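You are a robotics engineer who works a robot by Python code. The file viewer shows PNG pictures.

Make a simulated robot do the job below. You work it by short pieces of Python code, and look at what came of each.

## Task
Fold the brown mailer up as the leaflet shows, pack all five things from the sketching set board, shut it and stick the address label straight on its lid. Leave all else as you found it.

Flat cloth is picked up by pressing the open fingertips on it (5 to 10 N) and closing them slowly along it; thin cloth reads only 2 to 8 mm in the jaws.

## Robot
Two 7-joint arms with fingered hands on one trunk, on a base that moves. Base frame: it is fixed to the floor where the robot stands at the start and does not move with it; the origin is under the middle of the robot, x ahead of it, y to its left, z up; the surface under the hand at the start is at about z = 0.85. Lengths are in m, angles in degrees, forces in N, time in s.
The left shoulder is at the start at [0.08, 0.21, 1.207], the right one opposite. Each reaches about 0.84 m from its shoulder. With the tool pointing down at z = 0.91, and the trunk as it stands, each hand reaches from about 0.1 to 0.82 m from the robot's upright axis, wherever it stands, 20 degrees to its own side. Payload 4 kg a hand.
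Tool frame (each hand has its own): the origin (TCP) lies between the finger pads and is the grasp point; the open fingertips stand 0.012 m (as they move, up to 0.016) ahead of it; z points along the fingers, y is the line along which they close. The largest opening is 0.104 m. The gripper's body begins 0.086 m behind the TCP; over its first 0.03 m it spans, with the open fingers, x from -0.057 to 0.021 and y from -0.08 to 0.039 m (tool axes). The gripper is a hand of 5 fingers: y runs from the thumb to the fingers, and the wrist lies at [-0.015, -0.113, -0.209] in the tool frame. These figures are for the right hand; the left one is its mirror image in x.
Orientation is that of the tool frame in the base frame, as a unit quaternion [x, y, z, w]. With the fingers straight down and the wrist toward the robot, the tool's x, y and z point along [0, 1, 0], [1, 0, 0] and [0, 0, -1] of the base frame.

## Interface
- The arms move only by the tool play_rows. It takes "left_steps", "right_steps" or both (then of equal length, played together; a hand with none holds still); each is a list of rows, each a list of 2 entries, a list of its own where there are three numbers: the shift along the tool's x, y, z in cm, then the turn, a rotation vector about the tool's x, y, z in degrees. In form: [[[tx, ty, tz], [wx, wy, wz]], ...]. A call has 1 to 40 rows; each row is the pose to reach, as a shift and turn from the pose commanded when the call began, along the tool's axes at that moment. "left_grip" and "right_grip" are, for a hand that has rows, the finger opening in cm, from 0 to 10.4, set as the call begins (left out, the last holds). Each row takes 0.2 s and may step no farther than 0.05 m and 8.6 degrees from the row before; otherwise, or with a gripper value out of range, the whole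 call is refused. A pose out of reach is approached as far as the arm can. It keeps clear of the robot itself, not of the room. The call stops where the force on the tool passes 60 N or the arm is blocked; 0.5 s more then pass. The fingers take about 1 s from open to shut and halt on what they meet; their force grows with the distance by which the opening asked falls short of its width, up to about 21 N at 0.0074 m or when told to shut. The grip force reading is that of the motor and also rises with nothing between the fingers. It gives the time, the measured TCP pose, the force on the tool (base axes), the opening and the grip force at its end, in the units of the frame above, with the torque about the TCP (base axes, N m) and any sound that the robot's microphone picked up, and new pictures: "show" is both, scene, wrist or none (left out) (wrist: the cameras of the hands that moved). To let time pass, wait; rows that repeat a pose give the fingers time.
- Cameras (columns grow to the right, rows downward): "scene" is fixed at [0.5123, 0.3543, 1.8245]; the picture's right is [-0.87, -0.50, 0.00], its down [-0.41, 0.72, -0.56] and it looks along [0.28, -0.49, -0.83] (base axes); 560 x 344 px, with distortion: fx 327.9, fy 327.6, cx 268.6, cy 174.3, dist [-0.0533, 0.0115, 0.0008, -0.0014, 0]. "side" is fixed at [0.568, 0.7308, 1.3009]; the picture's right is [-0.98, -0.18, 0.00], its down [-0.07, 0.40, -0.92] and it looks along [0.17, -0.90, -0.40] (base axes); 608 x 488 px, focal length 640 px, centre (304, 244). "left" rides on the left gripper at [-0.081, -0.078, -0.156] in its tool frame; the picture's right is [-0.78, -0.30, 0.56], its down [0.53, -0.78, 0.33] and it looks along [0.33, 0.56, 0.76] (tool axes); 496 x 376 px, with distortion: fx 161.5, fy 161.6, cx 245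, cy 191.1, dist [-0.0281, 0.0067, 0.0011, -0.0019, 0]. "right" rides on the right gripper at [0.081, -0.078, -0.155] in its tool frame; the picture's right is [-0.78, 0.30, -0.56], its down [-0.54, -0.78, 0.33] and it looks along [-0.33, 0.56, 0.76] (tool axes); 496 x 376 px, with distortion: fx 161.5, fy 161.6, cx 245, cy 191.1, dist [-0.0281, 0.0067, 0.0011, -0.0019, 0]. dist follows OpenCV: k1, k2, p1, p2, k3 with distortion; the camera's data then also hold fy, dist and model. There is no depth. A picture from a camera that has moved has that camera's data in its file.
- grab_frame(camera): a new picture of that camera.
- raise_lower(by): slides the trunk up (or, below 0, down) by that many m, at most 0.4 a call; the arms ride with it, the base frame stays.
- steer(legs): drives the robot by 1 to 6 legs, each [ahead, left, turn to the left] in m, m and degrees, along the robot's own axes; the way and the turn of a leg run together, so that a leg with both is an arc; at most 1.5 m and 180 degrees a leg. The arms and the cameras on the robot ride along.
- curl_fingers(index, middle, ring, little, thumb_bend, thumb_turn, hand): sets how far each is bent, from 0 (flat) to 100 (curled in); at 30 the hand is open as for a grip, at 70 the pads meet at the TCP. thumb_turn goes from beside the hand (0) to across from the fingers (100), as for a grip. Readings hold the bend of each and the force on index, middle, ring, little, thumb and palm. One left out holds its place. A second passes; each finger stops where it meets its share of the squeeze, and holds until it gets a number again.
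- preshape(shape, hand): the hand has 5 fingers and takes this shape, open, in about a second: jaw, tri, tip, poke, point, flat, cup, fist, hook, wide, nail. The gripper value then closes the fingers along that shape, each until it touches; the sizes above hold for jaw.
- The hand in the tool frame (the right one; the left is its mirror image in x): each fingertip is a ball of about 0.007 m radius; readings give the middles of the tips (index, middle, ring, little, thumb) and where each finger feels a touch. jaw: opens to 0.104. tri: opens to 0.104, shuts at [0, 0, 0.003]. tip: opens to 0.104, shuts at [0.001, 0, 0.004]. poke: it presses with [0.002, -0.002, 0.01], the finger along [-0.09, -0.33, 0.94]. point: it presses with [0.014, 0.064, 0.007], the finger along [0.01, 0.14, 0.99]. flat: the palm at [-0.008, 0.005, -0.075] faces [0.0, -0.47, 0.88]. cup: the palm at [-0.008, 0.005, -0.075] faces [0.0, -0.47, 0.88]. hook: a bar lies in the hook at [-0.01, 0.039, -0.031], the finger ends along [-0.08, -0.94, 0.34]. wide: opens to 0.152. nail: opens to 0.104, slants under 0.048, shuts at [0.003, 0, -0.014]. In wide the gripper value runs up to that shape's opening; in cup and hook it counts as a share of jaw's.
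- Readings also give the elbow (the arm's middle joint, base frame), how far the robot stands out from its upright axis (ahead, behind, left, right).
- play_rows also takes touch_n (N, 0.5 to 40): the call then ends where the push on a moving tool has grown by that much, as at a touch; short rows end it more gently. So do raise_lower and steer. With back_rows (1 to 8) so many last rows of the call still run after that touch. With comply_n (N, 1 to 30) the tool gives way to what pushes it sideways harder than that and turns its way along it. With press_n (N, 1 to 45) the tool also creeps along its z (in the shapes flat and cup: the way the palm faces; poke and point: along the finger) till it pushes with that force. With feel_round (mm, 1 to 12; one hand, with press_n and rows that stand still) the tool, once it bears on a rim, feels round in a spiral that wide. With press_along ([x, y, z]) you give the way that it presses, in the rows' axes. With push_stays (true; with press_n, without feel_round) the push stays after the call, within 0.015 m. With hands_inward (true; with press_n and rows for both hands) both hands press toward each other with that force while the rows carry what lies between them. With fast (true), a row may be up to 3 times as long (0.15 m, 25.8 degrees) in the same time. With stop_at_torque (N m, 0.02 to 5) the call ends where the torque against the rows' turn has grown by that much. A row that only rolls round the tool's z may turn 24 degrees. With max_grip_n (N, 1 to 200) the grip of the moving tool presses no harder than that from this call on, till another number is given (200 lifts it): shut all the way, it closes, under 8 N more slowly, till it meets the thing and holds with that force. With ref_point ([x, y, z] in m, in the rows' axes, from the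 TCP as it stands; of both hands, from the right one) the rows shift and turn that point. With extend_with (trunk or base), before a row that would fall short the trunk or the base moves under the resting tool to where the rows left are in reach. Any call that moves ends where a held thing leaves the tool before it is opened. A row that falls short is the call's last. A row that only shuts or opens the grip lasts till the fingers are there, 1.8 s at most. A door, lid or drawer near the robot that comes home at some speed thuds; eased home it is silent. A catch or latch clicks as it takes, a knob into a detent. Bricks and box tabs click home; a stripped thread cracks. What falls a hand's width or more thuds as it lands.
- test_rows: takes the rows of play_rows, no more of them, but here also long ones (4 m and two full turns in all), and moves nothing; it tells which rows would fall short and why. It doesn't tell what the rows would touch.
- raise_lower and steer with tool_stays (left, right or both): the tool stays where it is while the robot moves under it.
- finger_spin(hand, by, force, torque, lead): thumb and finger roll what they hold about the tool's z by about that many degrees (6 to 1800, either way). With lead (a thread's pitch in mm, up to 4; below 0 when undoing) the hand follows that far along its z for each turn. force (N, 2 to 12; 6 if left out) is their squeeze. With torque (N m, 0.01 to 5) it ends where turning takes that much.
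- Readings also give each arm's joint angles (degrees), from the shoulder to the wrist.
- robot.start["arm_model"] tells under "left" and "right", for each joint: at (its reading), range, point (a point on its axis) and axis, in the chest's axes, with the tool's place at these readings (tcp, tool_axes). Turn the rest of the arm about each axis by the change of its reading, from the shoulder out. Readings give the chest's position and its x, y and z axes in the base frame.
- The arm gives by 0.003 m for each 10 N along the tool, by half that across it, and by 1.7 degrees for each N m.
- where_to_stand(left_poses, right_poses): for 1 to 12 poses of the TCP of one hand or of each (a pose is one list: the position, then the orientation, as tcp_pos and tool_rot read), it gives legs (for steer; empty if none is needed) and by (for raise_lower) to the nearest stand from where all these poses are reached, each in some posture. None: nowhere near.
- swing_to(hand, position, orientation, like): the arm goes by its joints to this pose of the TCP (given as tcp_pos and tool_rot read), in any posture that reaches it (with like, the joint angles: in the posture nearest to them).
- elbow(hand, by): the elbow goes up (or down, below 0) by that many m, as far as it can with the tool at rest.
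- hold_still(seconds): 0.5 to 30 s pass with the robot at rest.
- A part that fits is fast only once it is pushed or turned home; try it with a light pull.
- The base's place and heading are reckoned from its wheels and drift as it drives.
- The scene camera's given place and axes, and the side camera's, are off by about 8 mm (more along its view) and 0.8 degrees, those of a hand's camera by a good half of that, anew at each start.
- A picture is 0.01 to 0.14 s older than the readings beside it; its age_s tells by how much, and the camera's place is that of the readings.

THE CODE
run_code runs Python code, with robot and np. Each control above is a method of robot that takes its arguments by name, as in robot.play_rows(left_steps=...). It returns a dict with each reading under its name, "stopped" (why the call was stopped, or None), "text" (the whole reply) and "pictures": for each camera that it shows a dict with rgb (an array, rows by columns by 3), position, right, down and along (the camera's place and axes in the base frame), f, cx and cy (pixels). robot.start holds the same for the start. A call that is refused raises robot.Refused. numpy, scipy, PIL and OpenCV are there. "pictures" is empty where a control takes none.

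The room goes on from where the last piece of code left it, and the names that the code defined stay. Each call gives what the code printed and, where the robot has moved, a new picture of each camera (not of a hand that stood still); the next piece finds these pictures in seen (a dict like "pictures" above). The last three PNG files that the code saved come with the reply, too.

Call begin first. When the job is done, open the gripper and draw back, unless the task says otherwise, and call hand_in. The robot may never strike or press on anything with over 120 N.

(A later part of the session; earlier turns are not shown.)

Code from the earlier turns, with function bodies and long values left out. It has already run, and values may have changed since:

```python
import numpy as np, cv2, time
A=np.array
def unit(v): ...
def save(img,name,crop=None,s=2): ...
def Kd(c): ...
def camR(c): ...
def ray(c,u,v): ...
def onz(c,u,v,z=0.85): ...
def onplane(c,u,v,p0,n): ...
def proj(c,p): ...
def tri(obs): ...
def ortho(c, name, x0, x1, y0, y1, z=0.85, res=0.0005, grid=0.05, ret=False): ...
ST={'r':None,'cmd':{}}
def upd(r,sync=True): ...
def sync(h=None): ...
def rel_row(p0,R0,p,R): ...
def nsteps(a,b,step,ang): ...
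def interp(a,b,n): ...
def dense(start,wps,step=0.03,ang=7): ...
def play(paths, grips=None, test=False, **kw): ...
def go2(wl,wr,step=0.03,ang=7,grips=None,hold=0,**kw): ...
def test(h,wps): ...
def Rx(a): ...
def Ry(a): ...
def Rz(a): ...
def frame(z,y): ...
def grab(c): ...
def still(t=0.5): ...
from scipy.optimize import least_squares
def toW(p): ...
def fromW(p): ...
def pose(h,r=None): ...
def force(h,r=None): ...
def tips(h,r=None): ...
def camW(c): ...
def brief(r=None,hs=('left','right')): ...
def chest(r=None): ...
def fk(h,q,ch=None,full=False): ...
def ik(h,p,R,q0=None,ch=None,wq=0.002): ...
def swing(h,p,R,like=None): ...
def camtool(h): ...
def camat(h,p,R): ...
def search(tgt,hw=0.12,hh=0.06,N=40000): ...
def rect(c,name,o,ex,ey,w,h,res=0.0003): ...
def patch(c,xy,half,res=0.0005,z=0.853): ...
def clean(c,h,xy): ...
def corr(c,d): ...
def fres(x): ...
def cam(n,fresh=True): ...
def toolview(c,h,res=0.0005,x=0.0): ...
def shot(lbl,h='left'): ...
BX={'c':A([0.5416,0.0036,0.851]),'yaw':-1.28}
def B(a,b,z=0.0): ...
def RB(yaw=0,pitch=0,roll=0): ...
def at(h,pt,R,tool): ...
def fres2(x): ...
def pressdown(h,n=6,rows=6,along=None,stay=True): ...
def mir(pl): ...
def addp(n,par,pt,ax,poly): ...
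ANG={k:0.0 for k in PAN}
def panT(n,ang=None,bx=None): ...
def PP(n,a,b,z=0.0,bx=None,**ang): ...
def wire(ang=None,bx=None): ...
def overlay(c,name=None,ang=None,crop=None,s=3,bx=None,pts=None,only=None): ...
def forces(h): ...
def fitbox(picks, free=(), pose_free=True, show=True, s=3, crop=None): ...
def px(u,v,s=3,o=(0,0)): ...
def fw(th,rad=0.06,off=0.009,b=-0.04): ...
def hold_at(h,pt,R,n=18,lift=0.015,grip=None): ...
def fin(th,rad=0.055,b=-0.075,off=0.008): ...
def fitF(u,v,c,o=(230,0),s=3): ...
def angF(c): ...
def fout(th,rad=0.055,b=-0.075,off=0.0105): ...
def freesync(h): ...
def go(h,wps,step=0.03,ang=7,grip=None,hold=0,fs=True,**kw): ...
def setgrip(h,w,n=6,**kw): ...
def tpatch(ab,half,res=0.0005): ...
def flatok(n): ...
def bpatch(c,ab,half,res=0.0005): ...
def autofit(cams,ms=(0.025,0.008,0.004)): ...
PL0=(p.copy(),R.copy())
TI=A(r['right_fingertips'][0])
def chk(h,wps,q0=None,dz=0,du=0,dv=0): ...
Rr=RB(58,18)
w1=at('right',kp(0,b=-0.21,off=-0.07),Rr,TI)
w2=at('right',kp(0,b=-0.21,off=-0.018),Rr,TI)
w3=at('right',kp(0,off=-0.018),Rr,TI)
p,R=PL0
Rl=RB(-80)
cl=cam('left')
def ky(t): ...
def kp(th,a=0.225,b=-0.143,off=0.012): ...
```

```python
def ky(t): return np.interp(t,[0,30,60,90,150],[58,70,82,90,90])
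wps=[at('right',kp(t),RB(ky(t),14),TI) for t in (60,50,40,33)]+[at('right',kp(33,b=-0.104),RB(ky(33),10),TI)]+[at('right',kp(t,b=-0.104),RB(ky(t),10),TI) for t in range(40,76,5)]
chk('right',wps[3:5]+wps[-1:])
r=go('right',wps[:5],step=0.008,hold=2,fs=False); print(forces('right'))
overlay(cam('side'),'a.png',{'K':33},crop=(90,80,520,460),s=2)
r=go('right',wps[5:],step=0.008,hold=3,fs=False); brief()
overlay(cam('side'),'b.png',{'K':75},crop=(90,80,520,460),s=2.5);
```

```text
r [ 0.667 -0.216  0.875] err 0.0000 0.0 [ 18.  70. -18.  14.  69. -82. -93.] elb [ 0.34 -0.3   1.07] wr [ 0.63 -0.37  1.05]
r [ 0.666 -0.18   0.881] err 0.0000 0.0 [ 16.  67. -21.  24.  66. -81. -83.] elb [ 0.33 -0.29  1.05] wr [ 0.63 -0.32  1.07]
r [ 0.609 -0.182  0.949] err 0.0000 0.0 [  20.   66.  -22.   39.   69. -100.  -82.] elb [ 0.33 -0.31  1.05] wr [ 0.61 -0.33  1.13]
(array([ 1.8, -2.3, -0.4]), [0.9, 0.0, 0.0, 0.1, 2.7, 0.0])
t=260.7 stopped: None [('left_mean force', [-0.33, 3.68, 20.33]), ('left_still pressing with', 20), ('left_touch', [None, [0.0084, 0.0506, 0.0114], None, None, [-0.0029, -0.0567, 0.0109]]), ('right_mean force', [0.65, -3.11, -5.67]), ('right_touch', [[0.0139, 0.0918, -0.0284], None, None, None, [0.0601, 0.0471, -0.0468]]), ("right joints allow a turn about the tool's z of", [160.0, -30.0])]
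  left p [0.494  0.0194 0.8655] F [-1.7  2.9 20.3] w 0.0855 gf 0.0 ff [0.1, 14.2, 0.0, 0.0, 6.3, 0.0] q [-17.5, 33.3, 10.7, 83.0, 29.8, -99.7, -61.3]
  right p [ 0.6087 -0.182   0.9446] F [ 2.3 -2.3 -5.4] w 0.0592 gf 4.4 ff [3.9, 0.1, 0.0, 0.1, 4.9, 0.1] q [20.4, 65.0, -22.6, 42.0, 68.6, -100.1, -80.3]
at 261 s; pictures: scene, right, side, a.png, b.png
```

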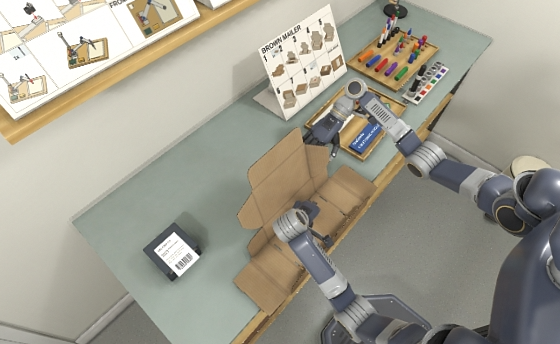

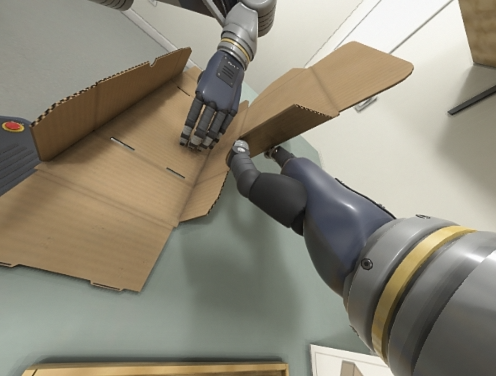

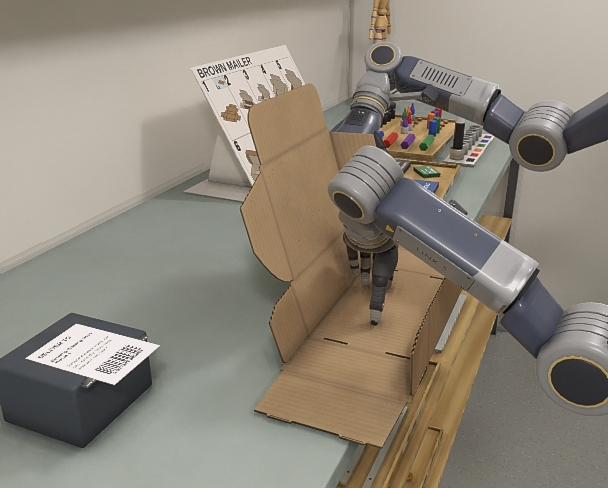

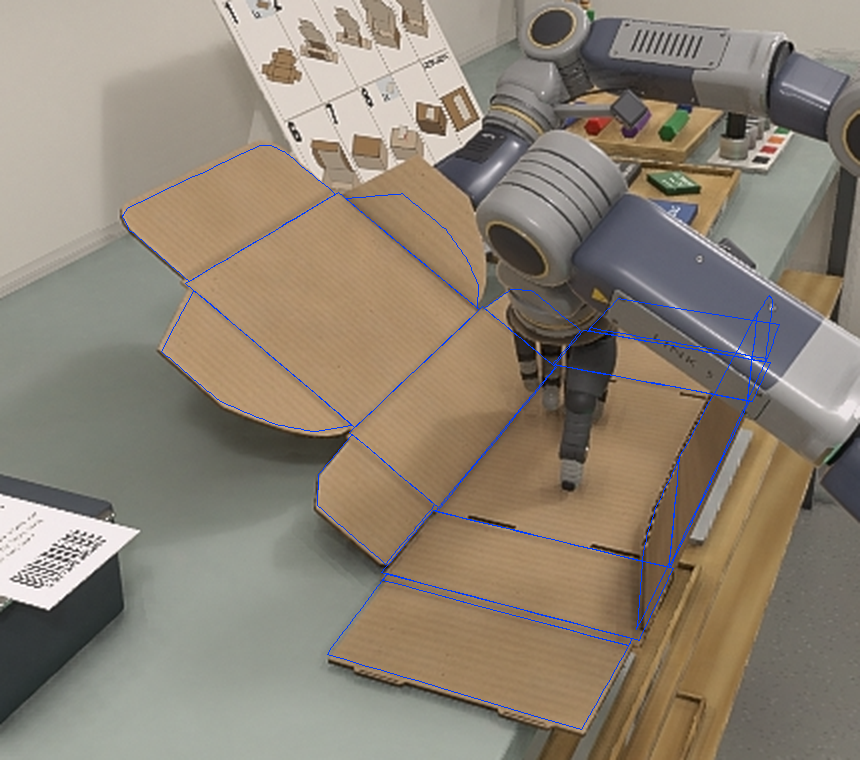

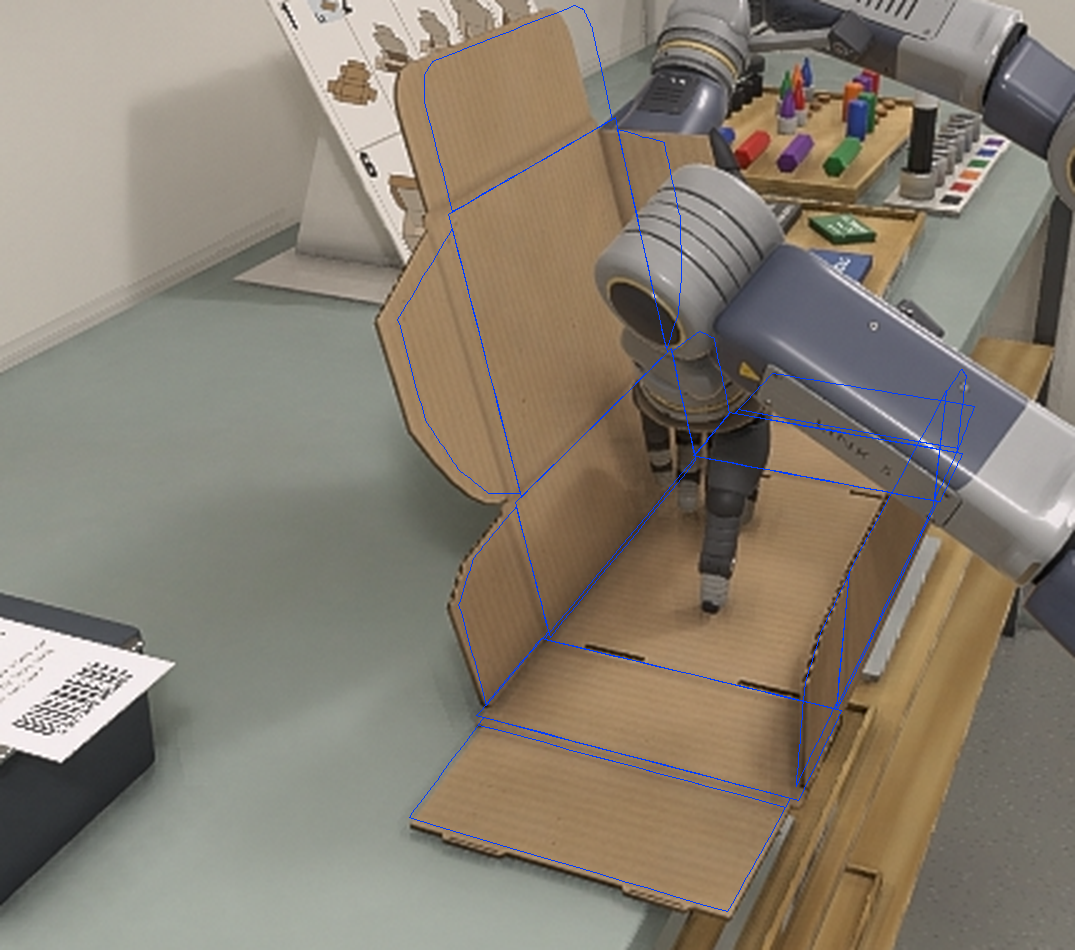

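```python
wps=[at('right',kp(t,b=-0.104),RB(ky(t),10),TI) for t in range(70,39,-5)]+[at('right',kp(33,b=-0.13),RB(ky(33),10),TI),at('right',kp(30,b=-0.22),RB(ky(30),10),TI)]
r=go('right',wps,step=0.008,hold=3,fs=False); brief()
cs=cam('side'); overlay(cs,'b.png',{'K':40},crop=(90,80,520,460),s=2.5);
```

```text
t=264.5 stopped: stopped in row 17 (right hand): the held thing left the tool; the commanded pose is now the measured one [('left_still pressing with', 20), ('left_touch', [None, [0.0075, 0.0516, 0.0123], None, None, [-0.003, -0.0561, 0.0101]]), ('right_touch', [[0.0154, 0.0888, -0.041], None, None, None, [0.0446, 0.0497, -0.0486]]), ("right joints allow a turn about the tool's z of", [170.0, -10.0]), ('stopped in row 17 (right hand)', 'the held thing left the tool; the commanded pose is now the measured one')]
  left p [0.4938 0.0198 0.8654] F [-0.7  4.3 20.6] w 0.0838 gf 0.2 ff [0.0, 15.8, 0.0, 0.0, 4.3, 0.0] q [-17.5, 33.3, 10.7, 82.9, 29.8, -99.6, -61.4]
  right p [ 0.6617 -0.1862  0.8909] F [-0.3 -0.9 -0.8] w 0.0534 gf 1.2 ff [1.4, 0.0, 0.0, 0.0, 0.7, 0.0] q [17.0, 67.3, -20.7, 25.0, 66.1, -84.9, -83.6]
at 264 s; pictures: scene, right, side, b.png
```

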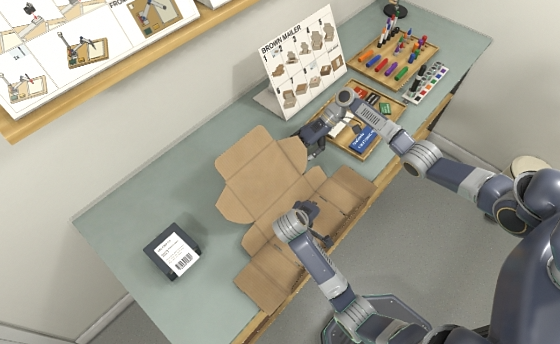

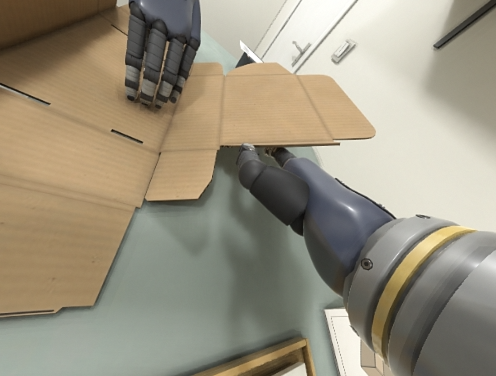

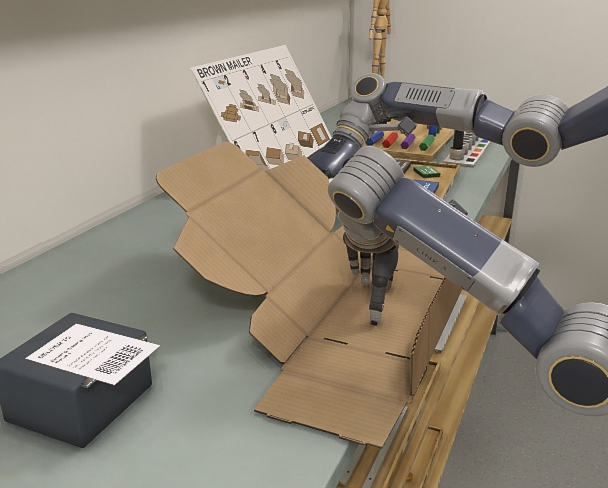

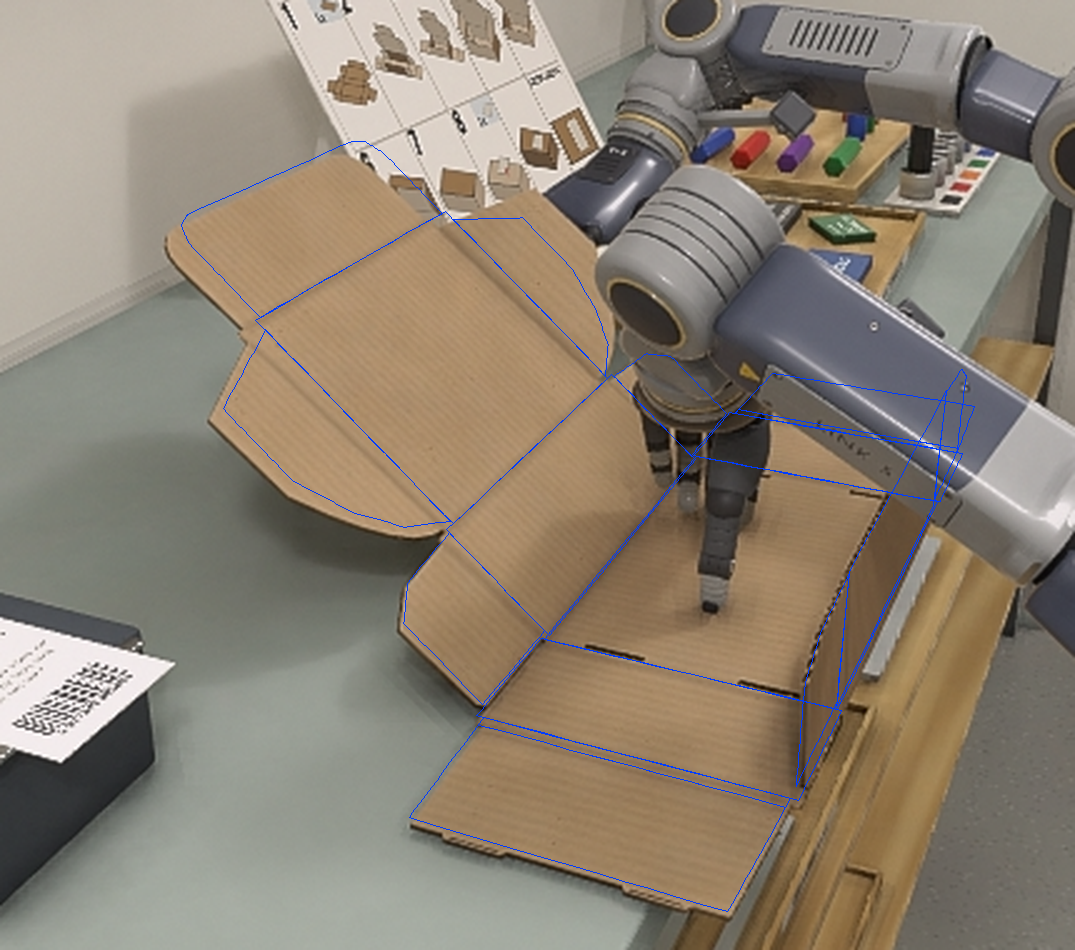

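```python
wps=[at('right',kp(28,b=-0.13),RB(ky(30),10),TI),at('right',kp(25,b=-0.23),RB(ky(25),10),TI),at('right',kp(45,b=-0.26),RB(70,10),TI)]
r=go('right',wps,step=0.01,hold=3,fs=False); brief()
upd(robot.preshape(shape='point',hand='right')); r=still(1); print(r['right_fingertips'],r['right_bend'])
cs=cam('side'); overlay(cs,'b.png',{'K':30},crop=(90,80,520,460),s=2.5);
cr=cam('right'); overlay(cr,'a.png',{'K':30},s=2.5);
```

```text
t=265.4 stopped: stopped in row 2 (right hand): the held thing left the tool; the commanded pose is now the measured one [('left_still pressing with', 20), ('left_touch', [None, [0.0083, 0.0506, 0.0118], None, None, [-0.0044, -0.056, 0.0098]]), ('right_touch', [[0.0171, 0.0713, -0.0601], None, None, None, None]), ("right joints allow a turn about the tool's z of", [170.0, -10.0]), ('stopped in row 2 (right hand)', 'the held thing left the tool; the commanded pose is now the measured one')]
  left p [0.4939 0.0199 0.8655] F [-0.5  3.1 19.8] w 0.0838 gf 0.0 ff [0.0, 14.4, 0.1, 0.1, 5.6, 0.0] q [-17.5, 33.3, 10.7, 82.9, 29.9, -99.6, -61.4]
  right p [ 0.663  -0.1896  0.887 ] F [ 0.7  0.3 -0.4] w 0.0521 gf 0.8 ff [0.7, 0.0, 0.1, 0.0, 0.0, 0.0] q [17.1, 67.3, -20.4, 24.4, 65.9, -84.1, -83.7]
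[[0.014, 0.0618, 0.0005], [-0.0095, -0.0067, -0.0576], [-0.0254, -0.0109, -0.0616], [-0.0374, -0.0098, -0.0672], [0.0169, 0.0309, -0.0272]] [29.0, 100.0, 100.0, 100.0, 99.0, 87.0]
at 267 s; pictures: scene, right, side, b.png, a.png
```

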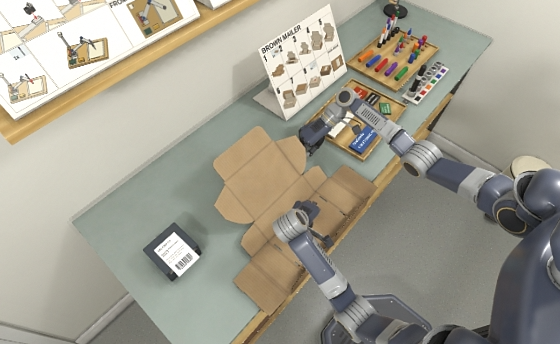

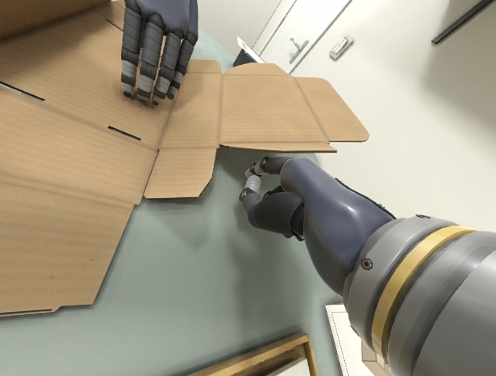

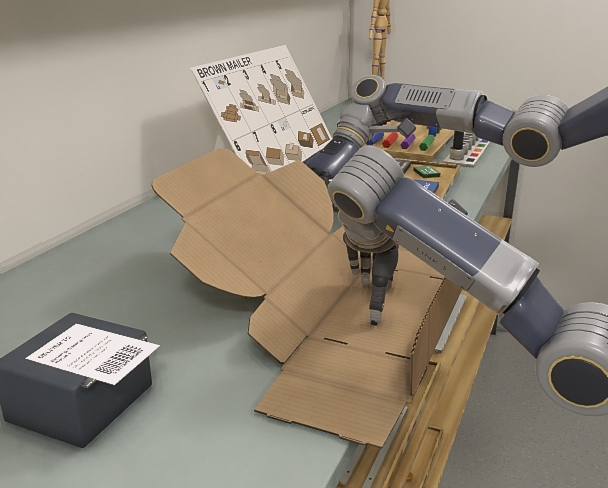

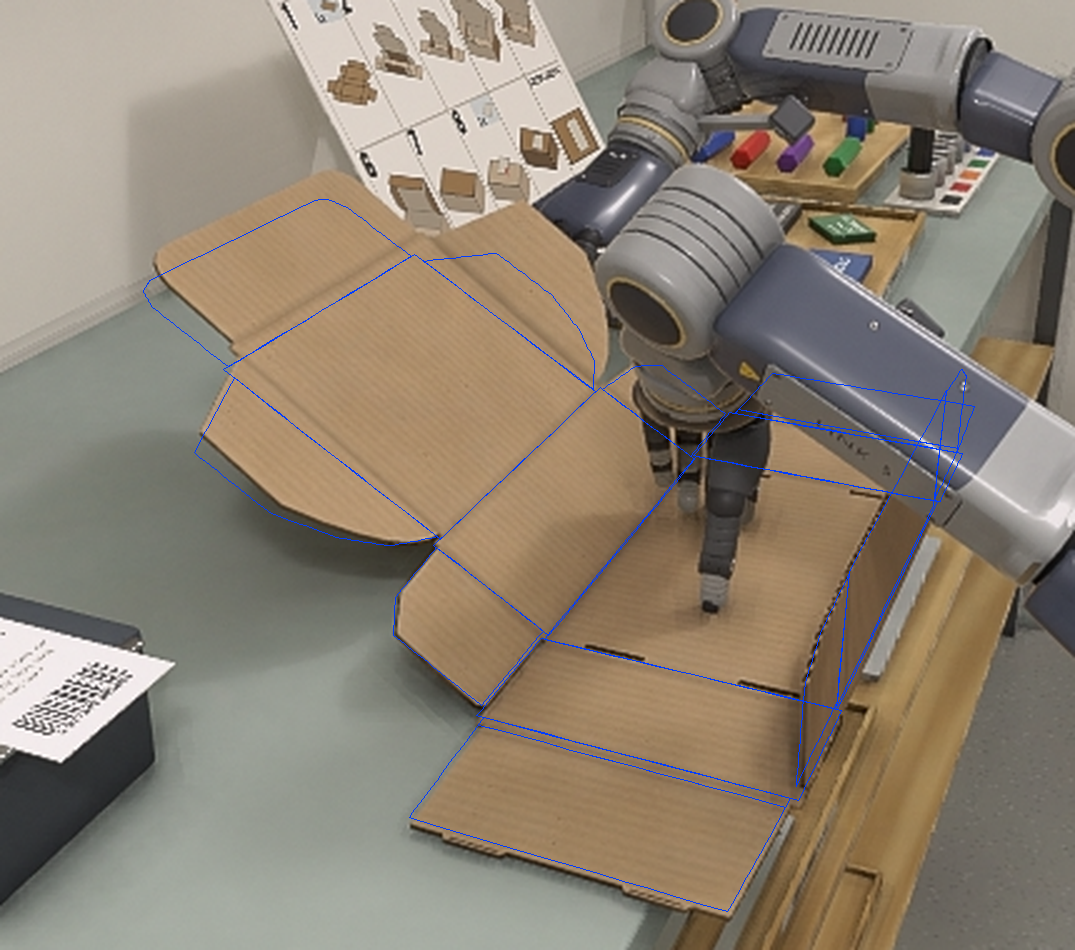

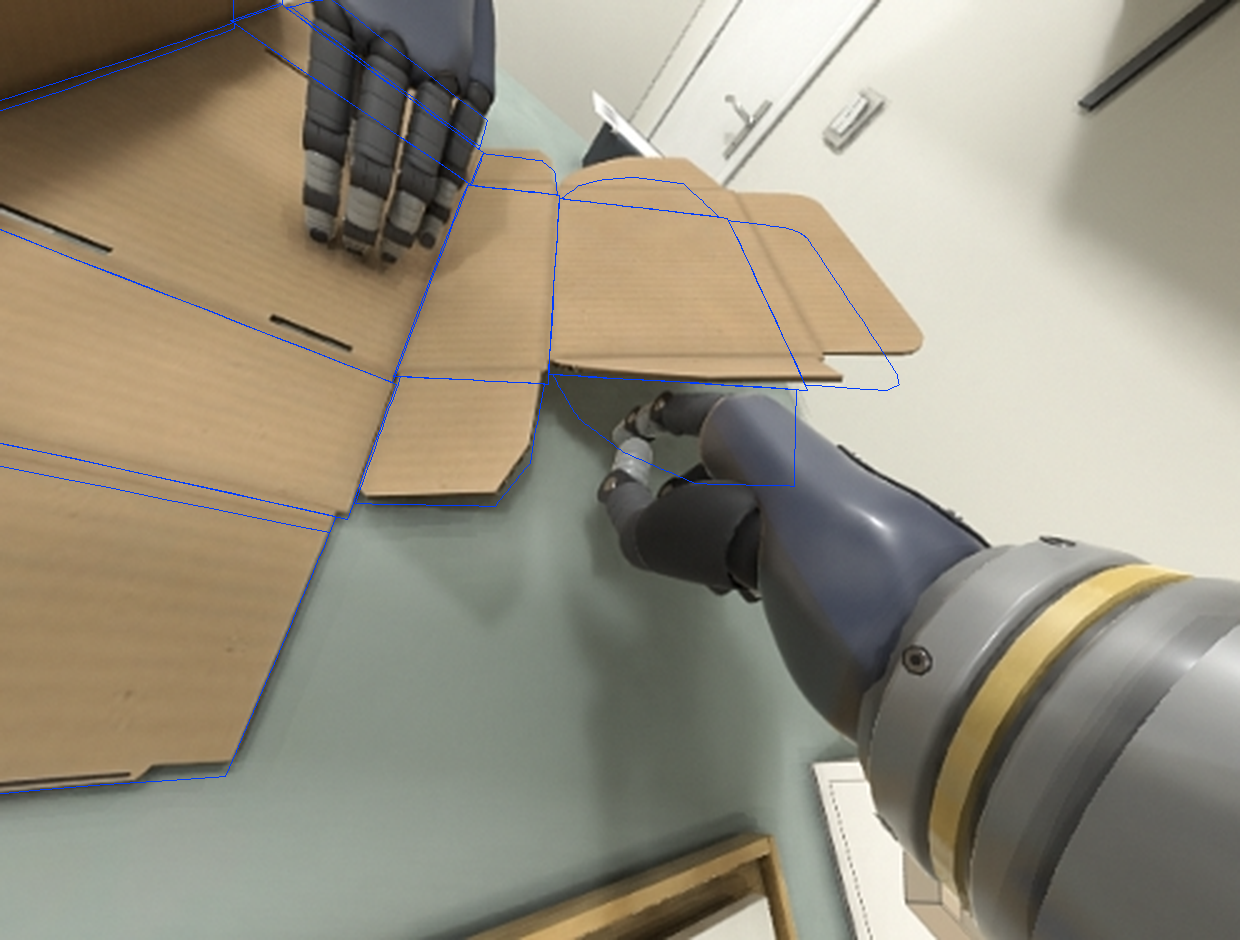

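```python
ANG.update(K=31,lid=6,DR=25)
TP=A(ST['r']['right_fingertips'][0])
def kq(th,a=0.183,b=-0.092,off=0.0115): return PP('lid',a,b,-off,K=th,lid=5)
def kR(t): return RB(np.interp(t,[25,60,90,150],[74,84,90,90]),np.interp(t,[25,90,130],[33,33,20]))
w0=at('right',kq(25,b=-0.15),kR(25),TP); w1=at('right',kq(25),kR(25),TP)
wps=[at('right',kq(t),kR(t),TP) for t in range(30,86,5)]
chk('right',[w0,w1,wps[4],wps[-1]]+[at('right',kq(t),kR(t),TP) for t in (110,142)])
sync('right')
r=go('right',[w0,w1],step=0.008,touch_n=4); print(r['stopped'],forces('right'),tips('right')[0],kq(25))
if not r['stopped']:
    r=go('right',wps,step=0.006,hold=3,fs=False); brief()
overlay(cam('side'),'b.png',{'K':85},crop=(90,40,520,460),s=2.2);
```

```text
r [ 0.654 -0.19   0.856] err 0.0023 0.8 [  19.   67.  -12.    3.   82.  -85. -109.] elb [ 0.33 -0.3   1.05] wr [ 0.61 -0.39  0.97]
r [ 0.654 -0.132  0.856] err 0.0000 0.0 [  15.   61.  -12.   16.   82.  -81. -102.] elb [ 0.32 -0.28  1.02] wr [ 0.61 -0.34  0.97]
r [ 0.636 -0.131  0.894] err 0.0000 0.0 [ 16.  62. -13.  20.  82. -90. -98.] elb [ 0.32 -0.28  1.03] wr [ 0.62 -0.34  1.01]
r [ 0.587 -0.13   0.923] err 0.0000 0.0 [ 19.  56. -15.  37.  82. -99. -91.] elb [ 0.3  -0.29  1.  ] wr [ 0.6  -0.34  1.04]
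r [ 0.542 -0.133  0.926] err 0.0000 0.0 [  22.   48.  -17.   57.   78. -103.  -81.] elb [ 0.27 -0.29  0.97] wr [ 0.56 -0.33  1.06]
r [ 0.493 -0.136  0.902] err 0.0000 0.0 [  26.   39.  -20.   73.   73. -105.  -76.] elb [ 0.23 -0.29  0.94] wr [ 0.51 -0.31  1.06]
None (array([ 0.4, -0.2,  0.2]), [0.3, 0.1, 0.0, 0.0, 0.0, 0.1]) [ 0.6553 -0.0776  0.8881] [ 0.6551 -0.0777  0.8894]
t=277.1 stopped: None [('left_mean force', [-0.18, 0.53, 19.2]), ('left_still pressing with', 20), ('left_touch', [[-0.0093, 0.052, 0.0105], [0.008, 0.0498, 0.0103], None, None, [-0.0026, -0.057, 0.0104]]), ('right_mean force', [1.82, -0.41, -0.26]), ('right_touch', [[0.0209, 0.059, -0.0233], None, None, None, None]), ("right joints allow a turn about the tool's z of", [170.0, -30.0])]
  left p [0.4942 0.0183 0.8633] F [ 0.9  0.7 19.1] w 0.0832 gf 0.3 ff [1.0, 10.1, 0.0, 0.1, 7.6, 0.1] q [-17.6, 33.4, 10.5, 82.7, 29.7, -99.6, -61.3]
  right p [ 0.5874 -0.1318  0.9223] F [ 1.3  0.4 -0.8] w 0.0962 gf 0.0 ff [1.8, 0.0, 0.1, 0.1, 0.0, 0.1] q [17.8, 55.4, -11.4, 38.6, 79.4, -100.3, -90.3]
at 277 s; pictures: scene, right, side, b.png
```

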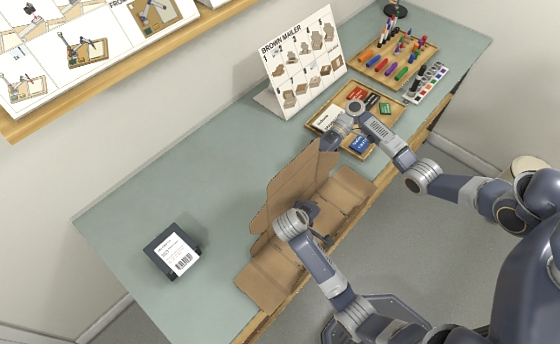

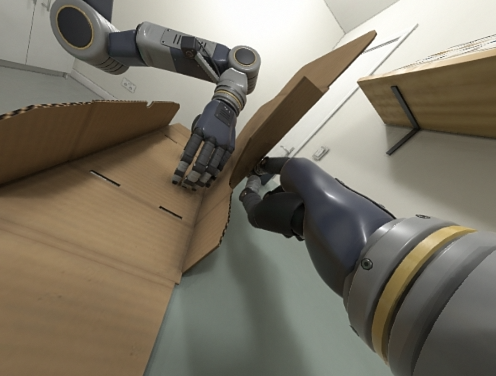

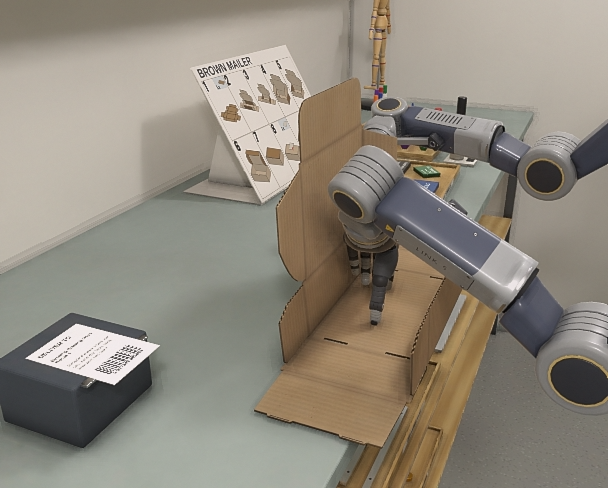

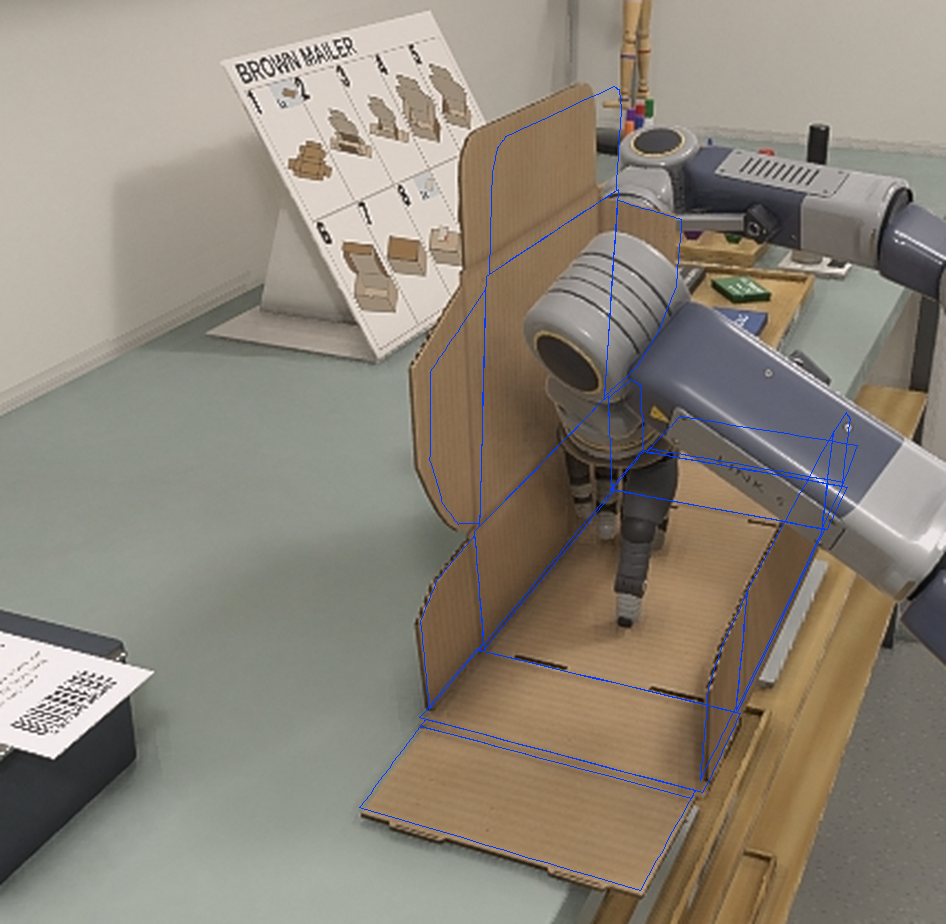

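```python
r=go('right',[at('right',kq(t),kR(t),TP) for t in range(80,34,-5)],step=0.008,hold=2,fs=False); print(r['stopped'],forces('right'))
sync('left'); p,R=ST['cmd']['left']
r=go('left',[(p+A([0,0,0.02]),R)],step=0.01,fs=False)
Rl=RB(-25); hp=B(0.012,0.25,0)
chk('left',[(hp+A([0,0,0.012]),Rl)])
r=go('left',[(B(0.012,0.2,0.04),RB(-70)),(hp+A([0,0,0.03]),Rl)],step=0.02,grip=6)
r=go('left',[(hp+A([0,0,0.003]),Rl)],step=0.004,touch_n=4)
r=pressdown('left',22,rows=10); brief()
cl=cam('left'); overlay(cl,'a.png',{'K':50},s=2.5);
```

```text
None (array([ 0.6,  0. , -0.2]), [0.0, 0.0, 0.0, 0.0, 0.0, 0.0])
l [0.49  0.264 0.866] err 0.0000 0.0 [ -1.  23.  27. 101.  18. -97. -45.] elb [0.18 0.2  0.9 ] wr [0.39 0.33 1.07]
t=290.5 stopped: None [('left_mean force', [-1.42, 0.55, 19.65]), ('left_still pressing with', 22), ('left_touch', [[-0.009, 0.0411, 0.0123], [0.0073, 0.0359, 0.0123], None, None, [-0.0039, -0.0442, 0.0115]]), ('right_mean force', [-0.3, -0.01, -0.01]), ("left joints allow a turn about the tool's z of", [170.0, -230.0])]
  left p [0.4908 0.265  0.8648] F [-1.8 -0.  22.8] w 0.062 gf 5.2 ff [0.9, 6.5, 0.1, 0.0, 14.7, 0.1] q [8.1, 21.4, 15.4, 100.8, 21.4, -94.9, -41.8]
  right p [ 0.6486 -0.1327  0.8727] F [ 0.2 -0.6  0.3] w 0.0 gf 0.1 ff [0.1, 0.1, 0.0, 0.1, 0.0, 0.1] q [14.8, 61.5, -8.8, 17.3, 78.4, -85.8, -100.6]
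at 291 s; pictures: scene, right, left, side, a.png
```

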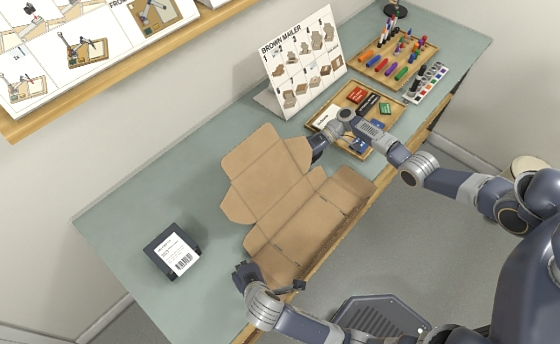

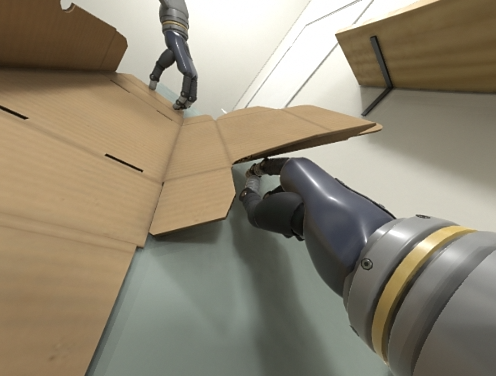

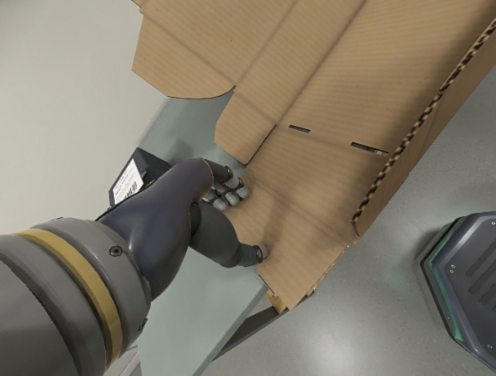

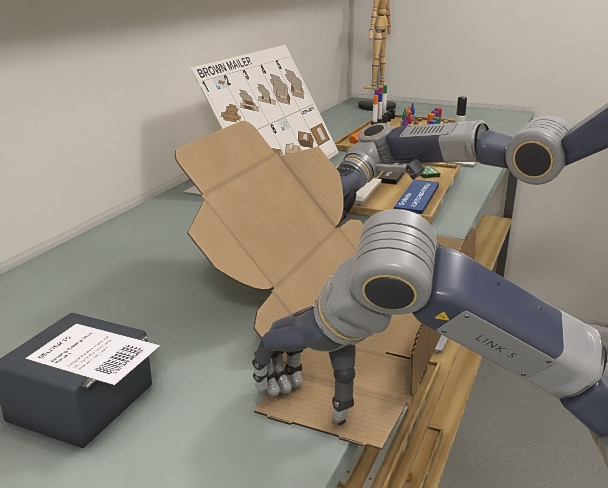

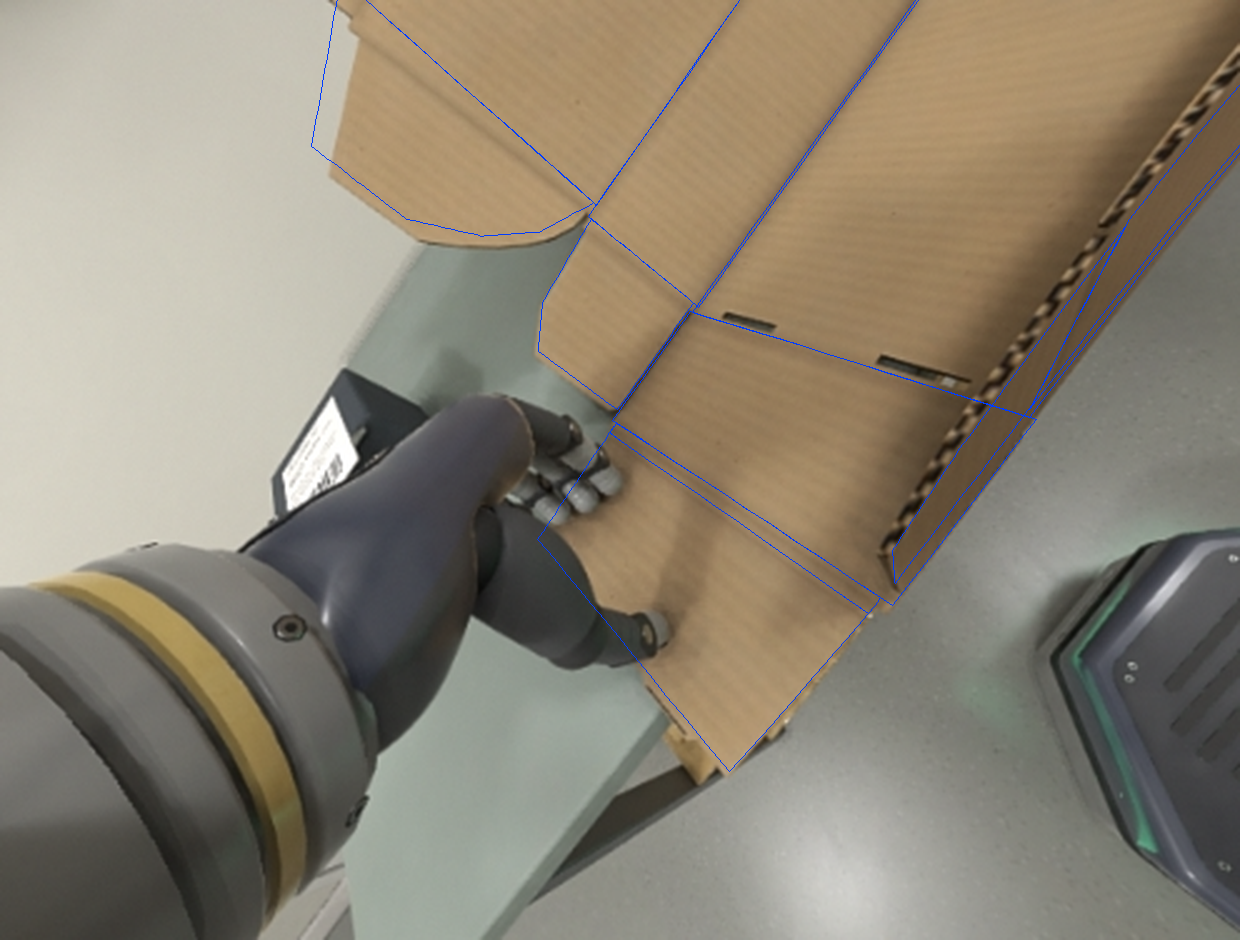

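```python
ANG.update(K=49,lid=0)
def kq(th,a=0.183,b=-0.092,off=0.0115): return PP('lid',a,b,-off,K=th,lid=3)
r=go('right',[at('right',kq(t),kR(t),TP) for t in range(40,111,5)],step=0.006,hold=3,fs=False); brief()
cl=cam('left'); overlay(cl,'a.png',{'K':110,'lid':3},s=2.5);
```

```text
t=297.5 stopped: None [('left_mean force', [-1.45, -0.52, 21.6]), ('left_still pressing with', 22), ('left_touch', [[-0.0107, 0.0387, 0.0112], [0.0077, 0.0361, 0.0116], None, None, [-0.0017, -0.0454, 0.0119]]), ('right_mean force', [1.52, -1.05, -0.25]), ('right_touch', [[0.019, 0.063, 0.0013], None, None, None, None]), ("right joints allow a turn about the tool's z of", [150.0, -90.0])]
  left p [0.492  0.2634 0.8644] F [-1.9 -0.7 21.5] w 0.0592 gf 0.7 ff [6.0, 3.5, 0.0, 0.0, 11.7, 0.0] q [8.2, 21.3, 15.5, 100.7, 22.0, -94.7, -42.2]
  right p [ 0.5419 -0.1354  0.9257] F [ 1.8 -0.6  0. ] w 0.0957 gf 0.1 ff [1.5, 0.0, 0.1, 0.0, 0.1, 0.0] q [19.5, 47.7, -11.5, 57.1, 75.0, -105.0, -81.6]
at 298 s; pictures: scene, right, side, a.png
```

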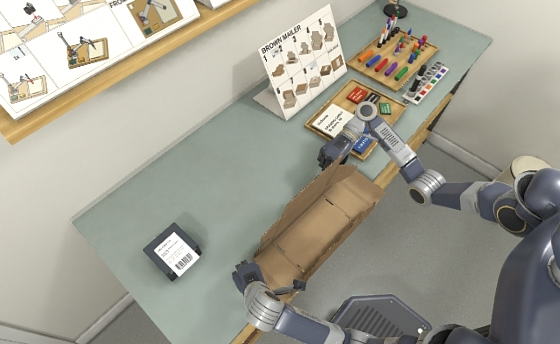

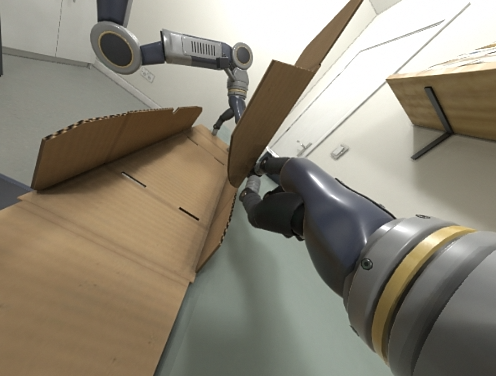

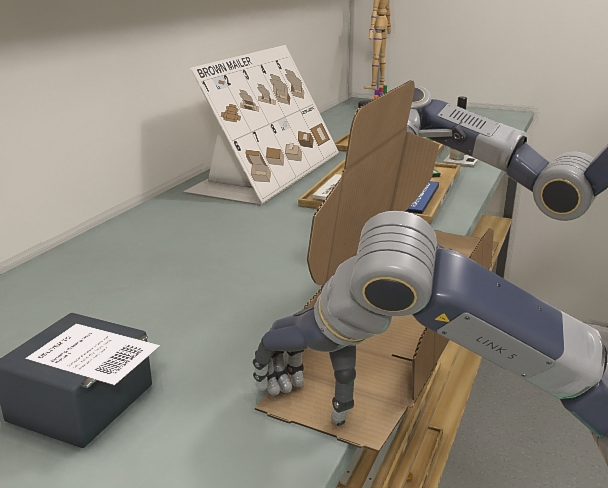

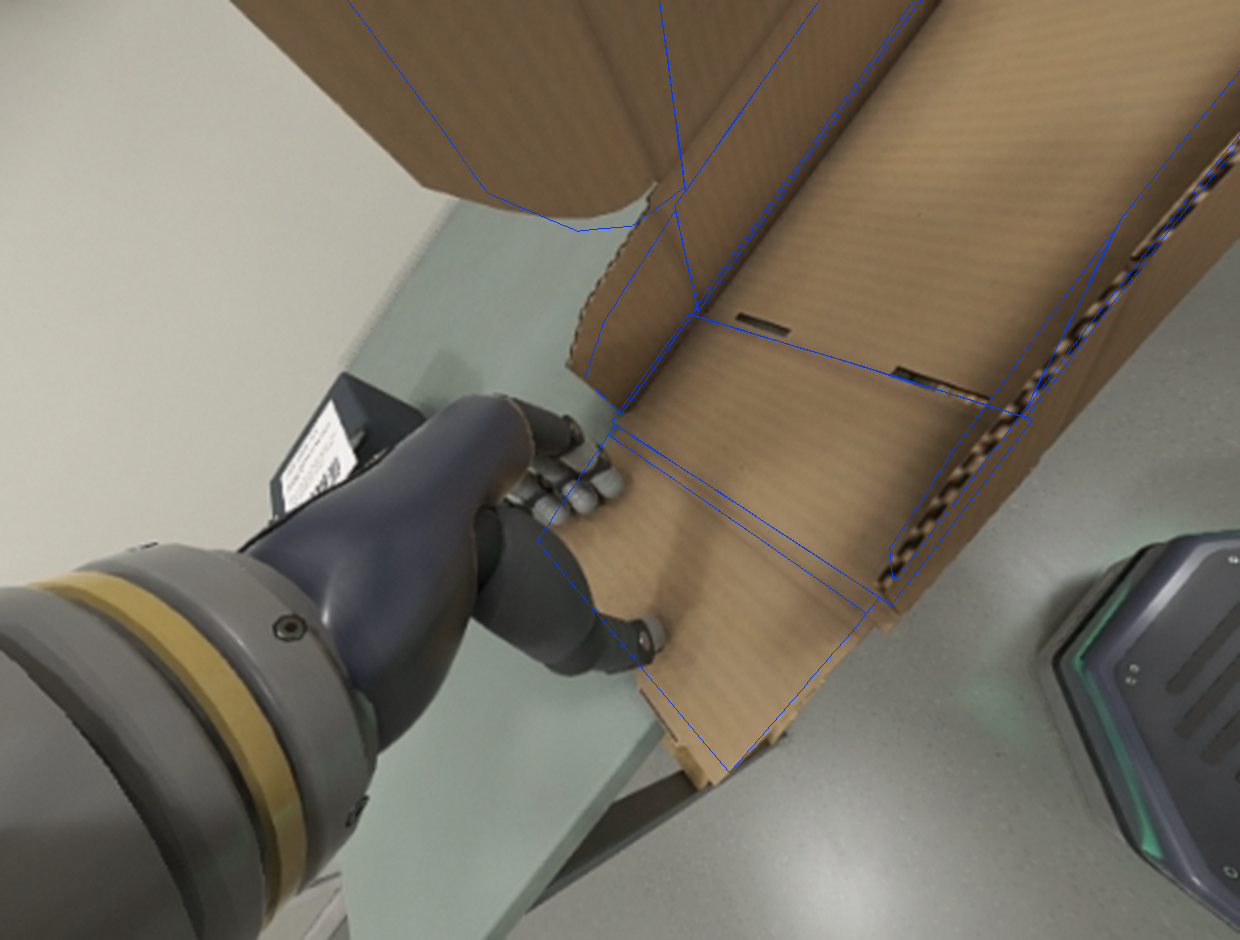

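```python
cr=cam('right'); ANG.update(K=98,lid=3)
fitbox([(cl,'base',-.058,.117,0,*px(990,400,2.5)),(cl,'base',.058,.117,0,*px(737,317,2.5)),(cr,'base',-.058,-.117,0,122,172),(cr,'base',.058,-.117,0,198,220),
        (cl,'KL',.138,.195,0,*px(569,365,2.5)),(cl,'DL',.228,.181,0,*px(424,187,2.5)),(cr,'DR',.278,-.181,0,272,61)],['K','lid','DR'])
print(tips('right')[0],kq(ANG['K']))
overlay(cr,'a.png',s=2.5);
```

```text
box [0.4615 0.0194 0.8535] yaw -3.65 {'K': np.float64(106.3), 'lid': np.float64(-26.7), 'DR': np.float64(72.3)} res [-2.9  3.1  0.1  0.3 -0.9  2.6 -1.7  1.4  5.6  5.1 -3.  -5.3 -0.4  1.3]
[ 0.5277 -0.08    0.9546] [ 0.5133 -0.0761  0.9549]
at 298 s; pictures: a.png
```

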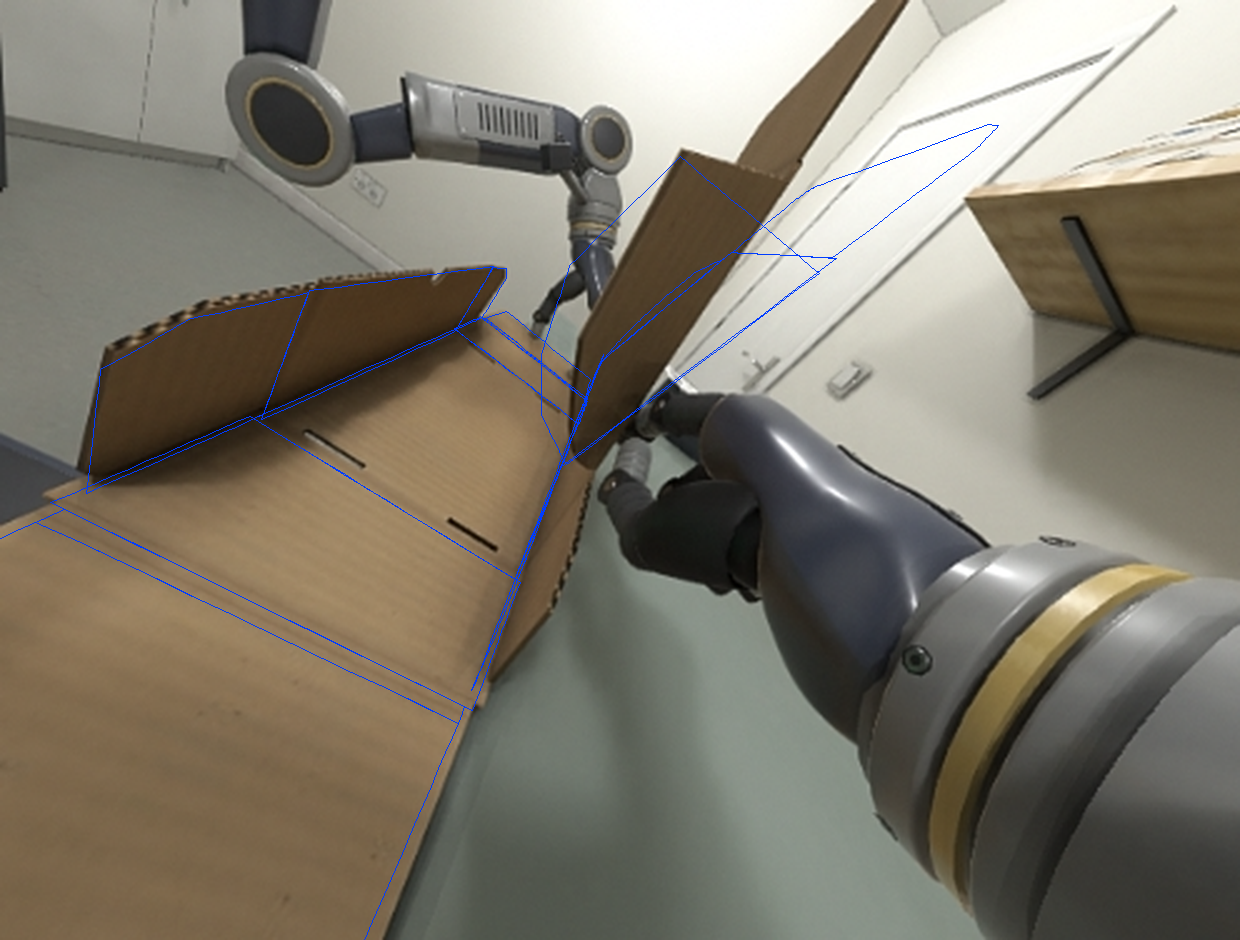

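```python
def fitbox6(picks,free=(),w=(1,1,1,1,1,1)):
    x0=np.r_[BX['c'][:2],0.8535,BX['yaw']/100,0,0,[ANG[k]/100 for k in free]]
    def un(x): return {'c':x[:3].copy(),'yaw':x[3]*100,'tilt':Rx(x[4]*100)@Ry(x[5]*100)},{k:x[6+i]*100 for i,k in enumerate(free)}
    def f(x):
        bx,an=un(x); o=[proj(c,PP(n,a,b,z,bx,**an))[0]-(u,v) for c,n,a,b,z,u,v in picks]
        return np.r_[np.concatenate(o),(x[:6]-x0[:6])*A(w),(x[6:]-x0[6:])*0.1]
    s_=least_squares(f,x0); bx,an=un(s_.x)
    print('box',bx['c'],'yaw %.2f roll %.2f pitch %.2f'%tuple(s_.x[3:6]*100),{k:round(float(v),1) for k,v in an.items()},'res',np.round(f(s_.x)[:2*len(picks)],1))
    return bx,an
ANG.update(K=98,lid=3,DR=25)
S=2.5
bx,an=fitbox6([(cl,'base',-.058,.117,0,*px(990,400,S)),(cl,'base',.058,.117,0,*px(737,317,S)),(cr,'base',-.058,-.117,0,*px(305,431,S)),(cr,'base',.058,-.117,0,*px(496,549,S)),
  (cr,'SR',-.0805,-.2016,0,*px(44,494,S)),(cr,'SR',.0805,-.2016,0,*px(486,704,S)),(cr,'lid',.3095,-.112,0,*px(802,161,S)),(cr,'KR',.138,-.195,0,*px(553,611,S)),
  (cl,'KL',.138,.195,0,*px(569,365,S)),(cr,'DR',.278,-.181,0,*px(681,150,S))],['K','lid','DR'])
```

```text
box [0.4613 0.0171 0.8579] yaw -3.33 roll -1.54 pitch -1.09 {'K': 93.8, 'lid': 3.9, 'DR': 34.8} res [ 0.2  1.   0.9 -1.9  0.1  0.3  1.3 -0.  -0.1 -0.5  0.2  0.3 -0.4  0.4 -0.3  0.1 -0.5  0.2 -0.   0. ]
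at 298 s; pictures: none, as the robot has not moved
```

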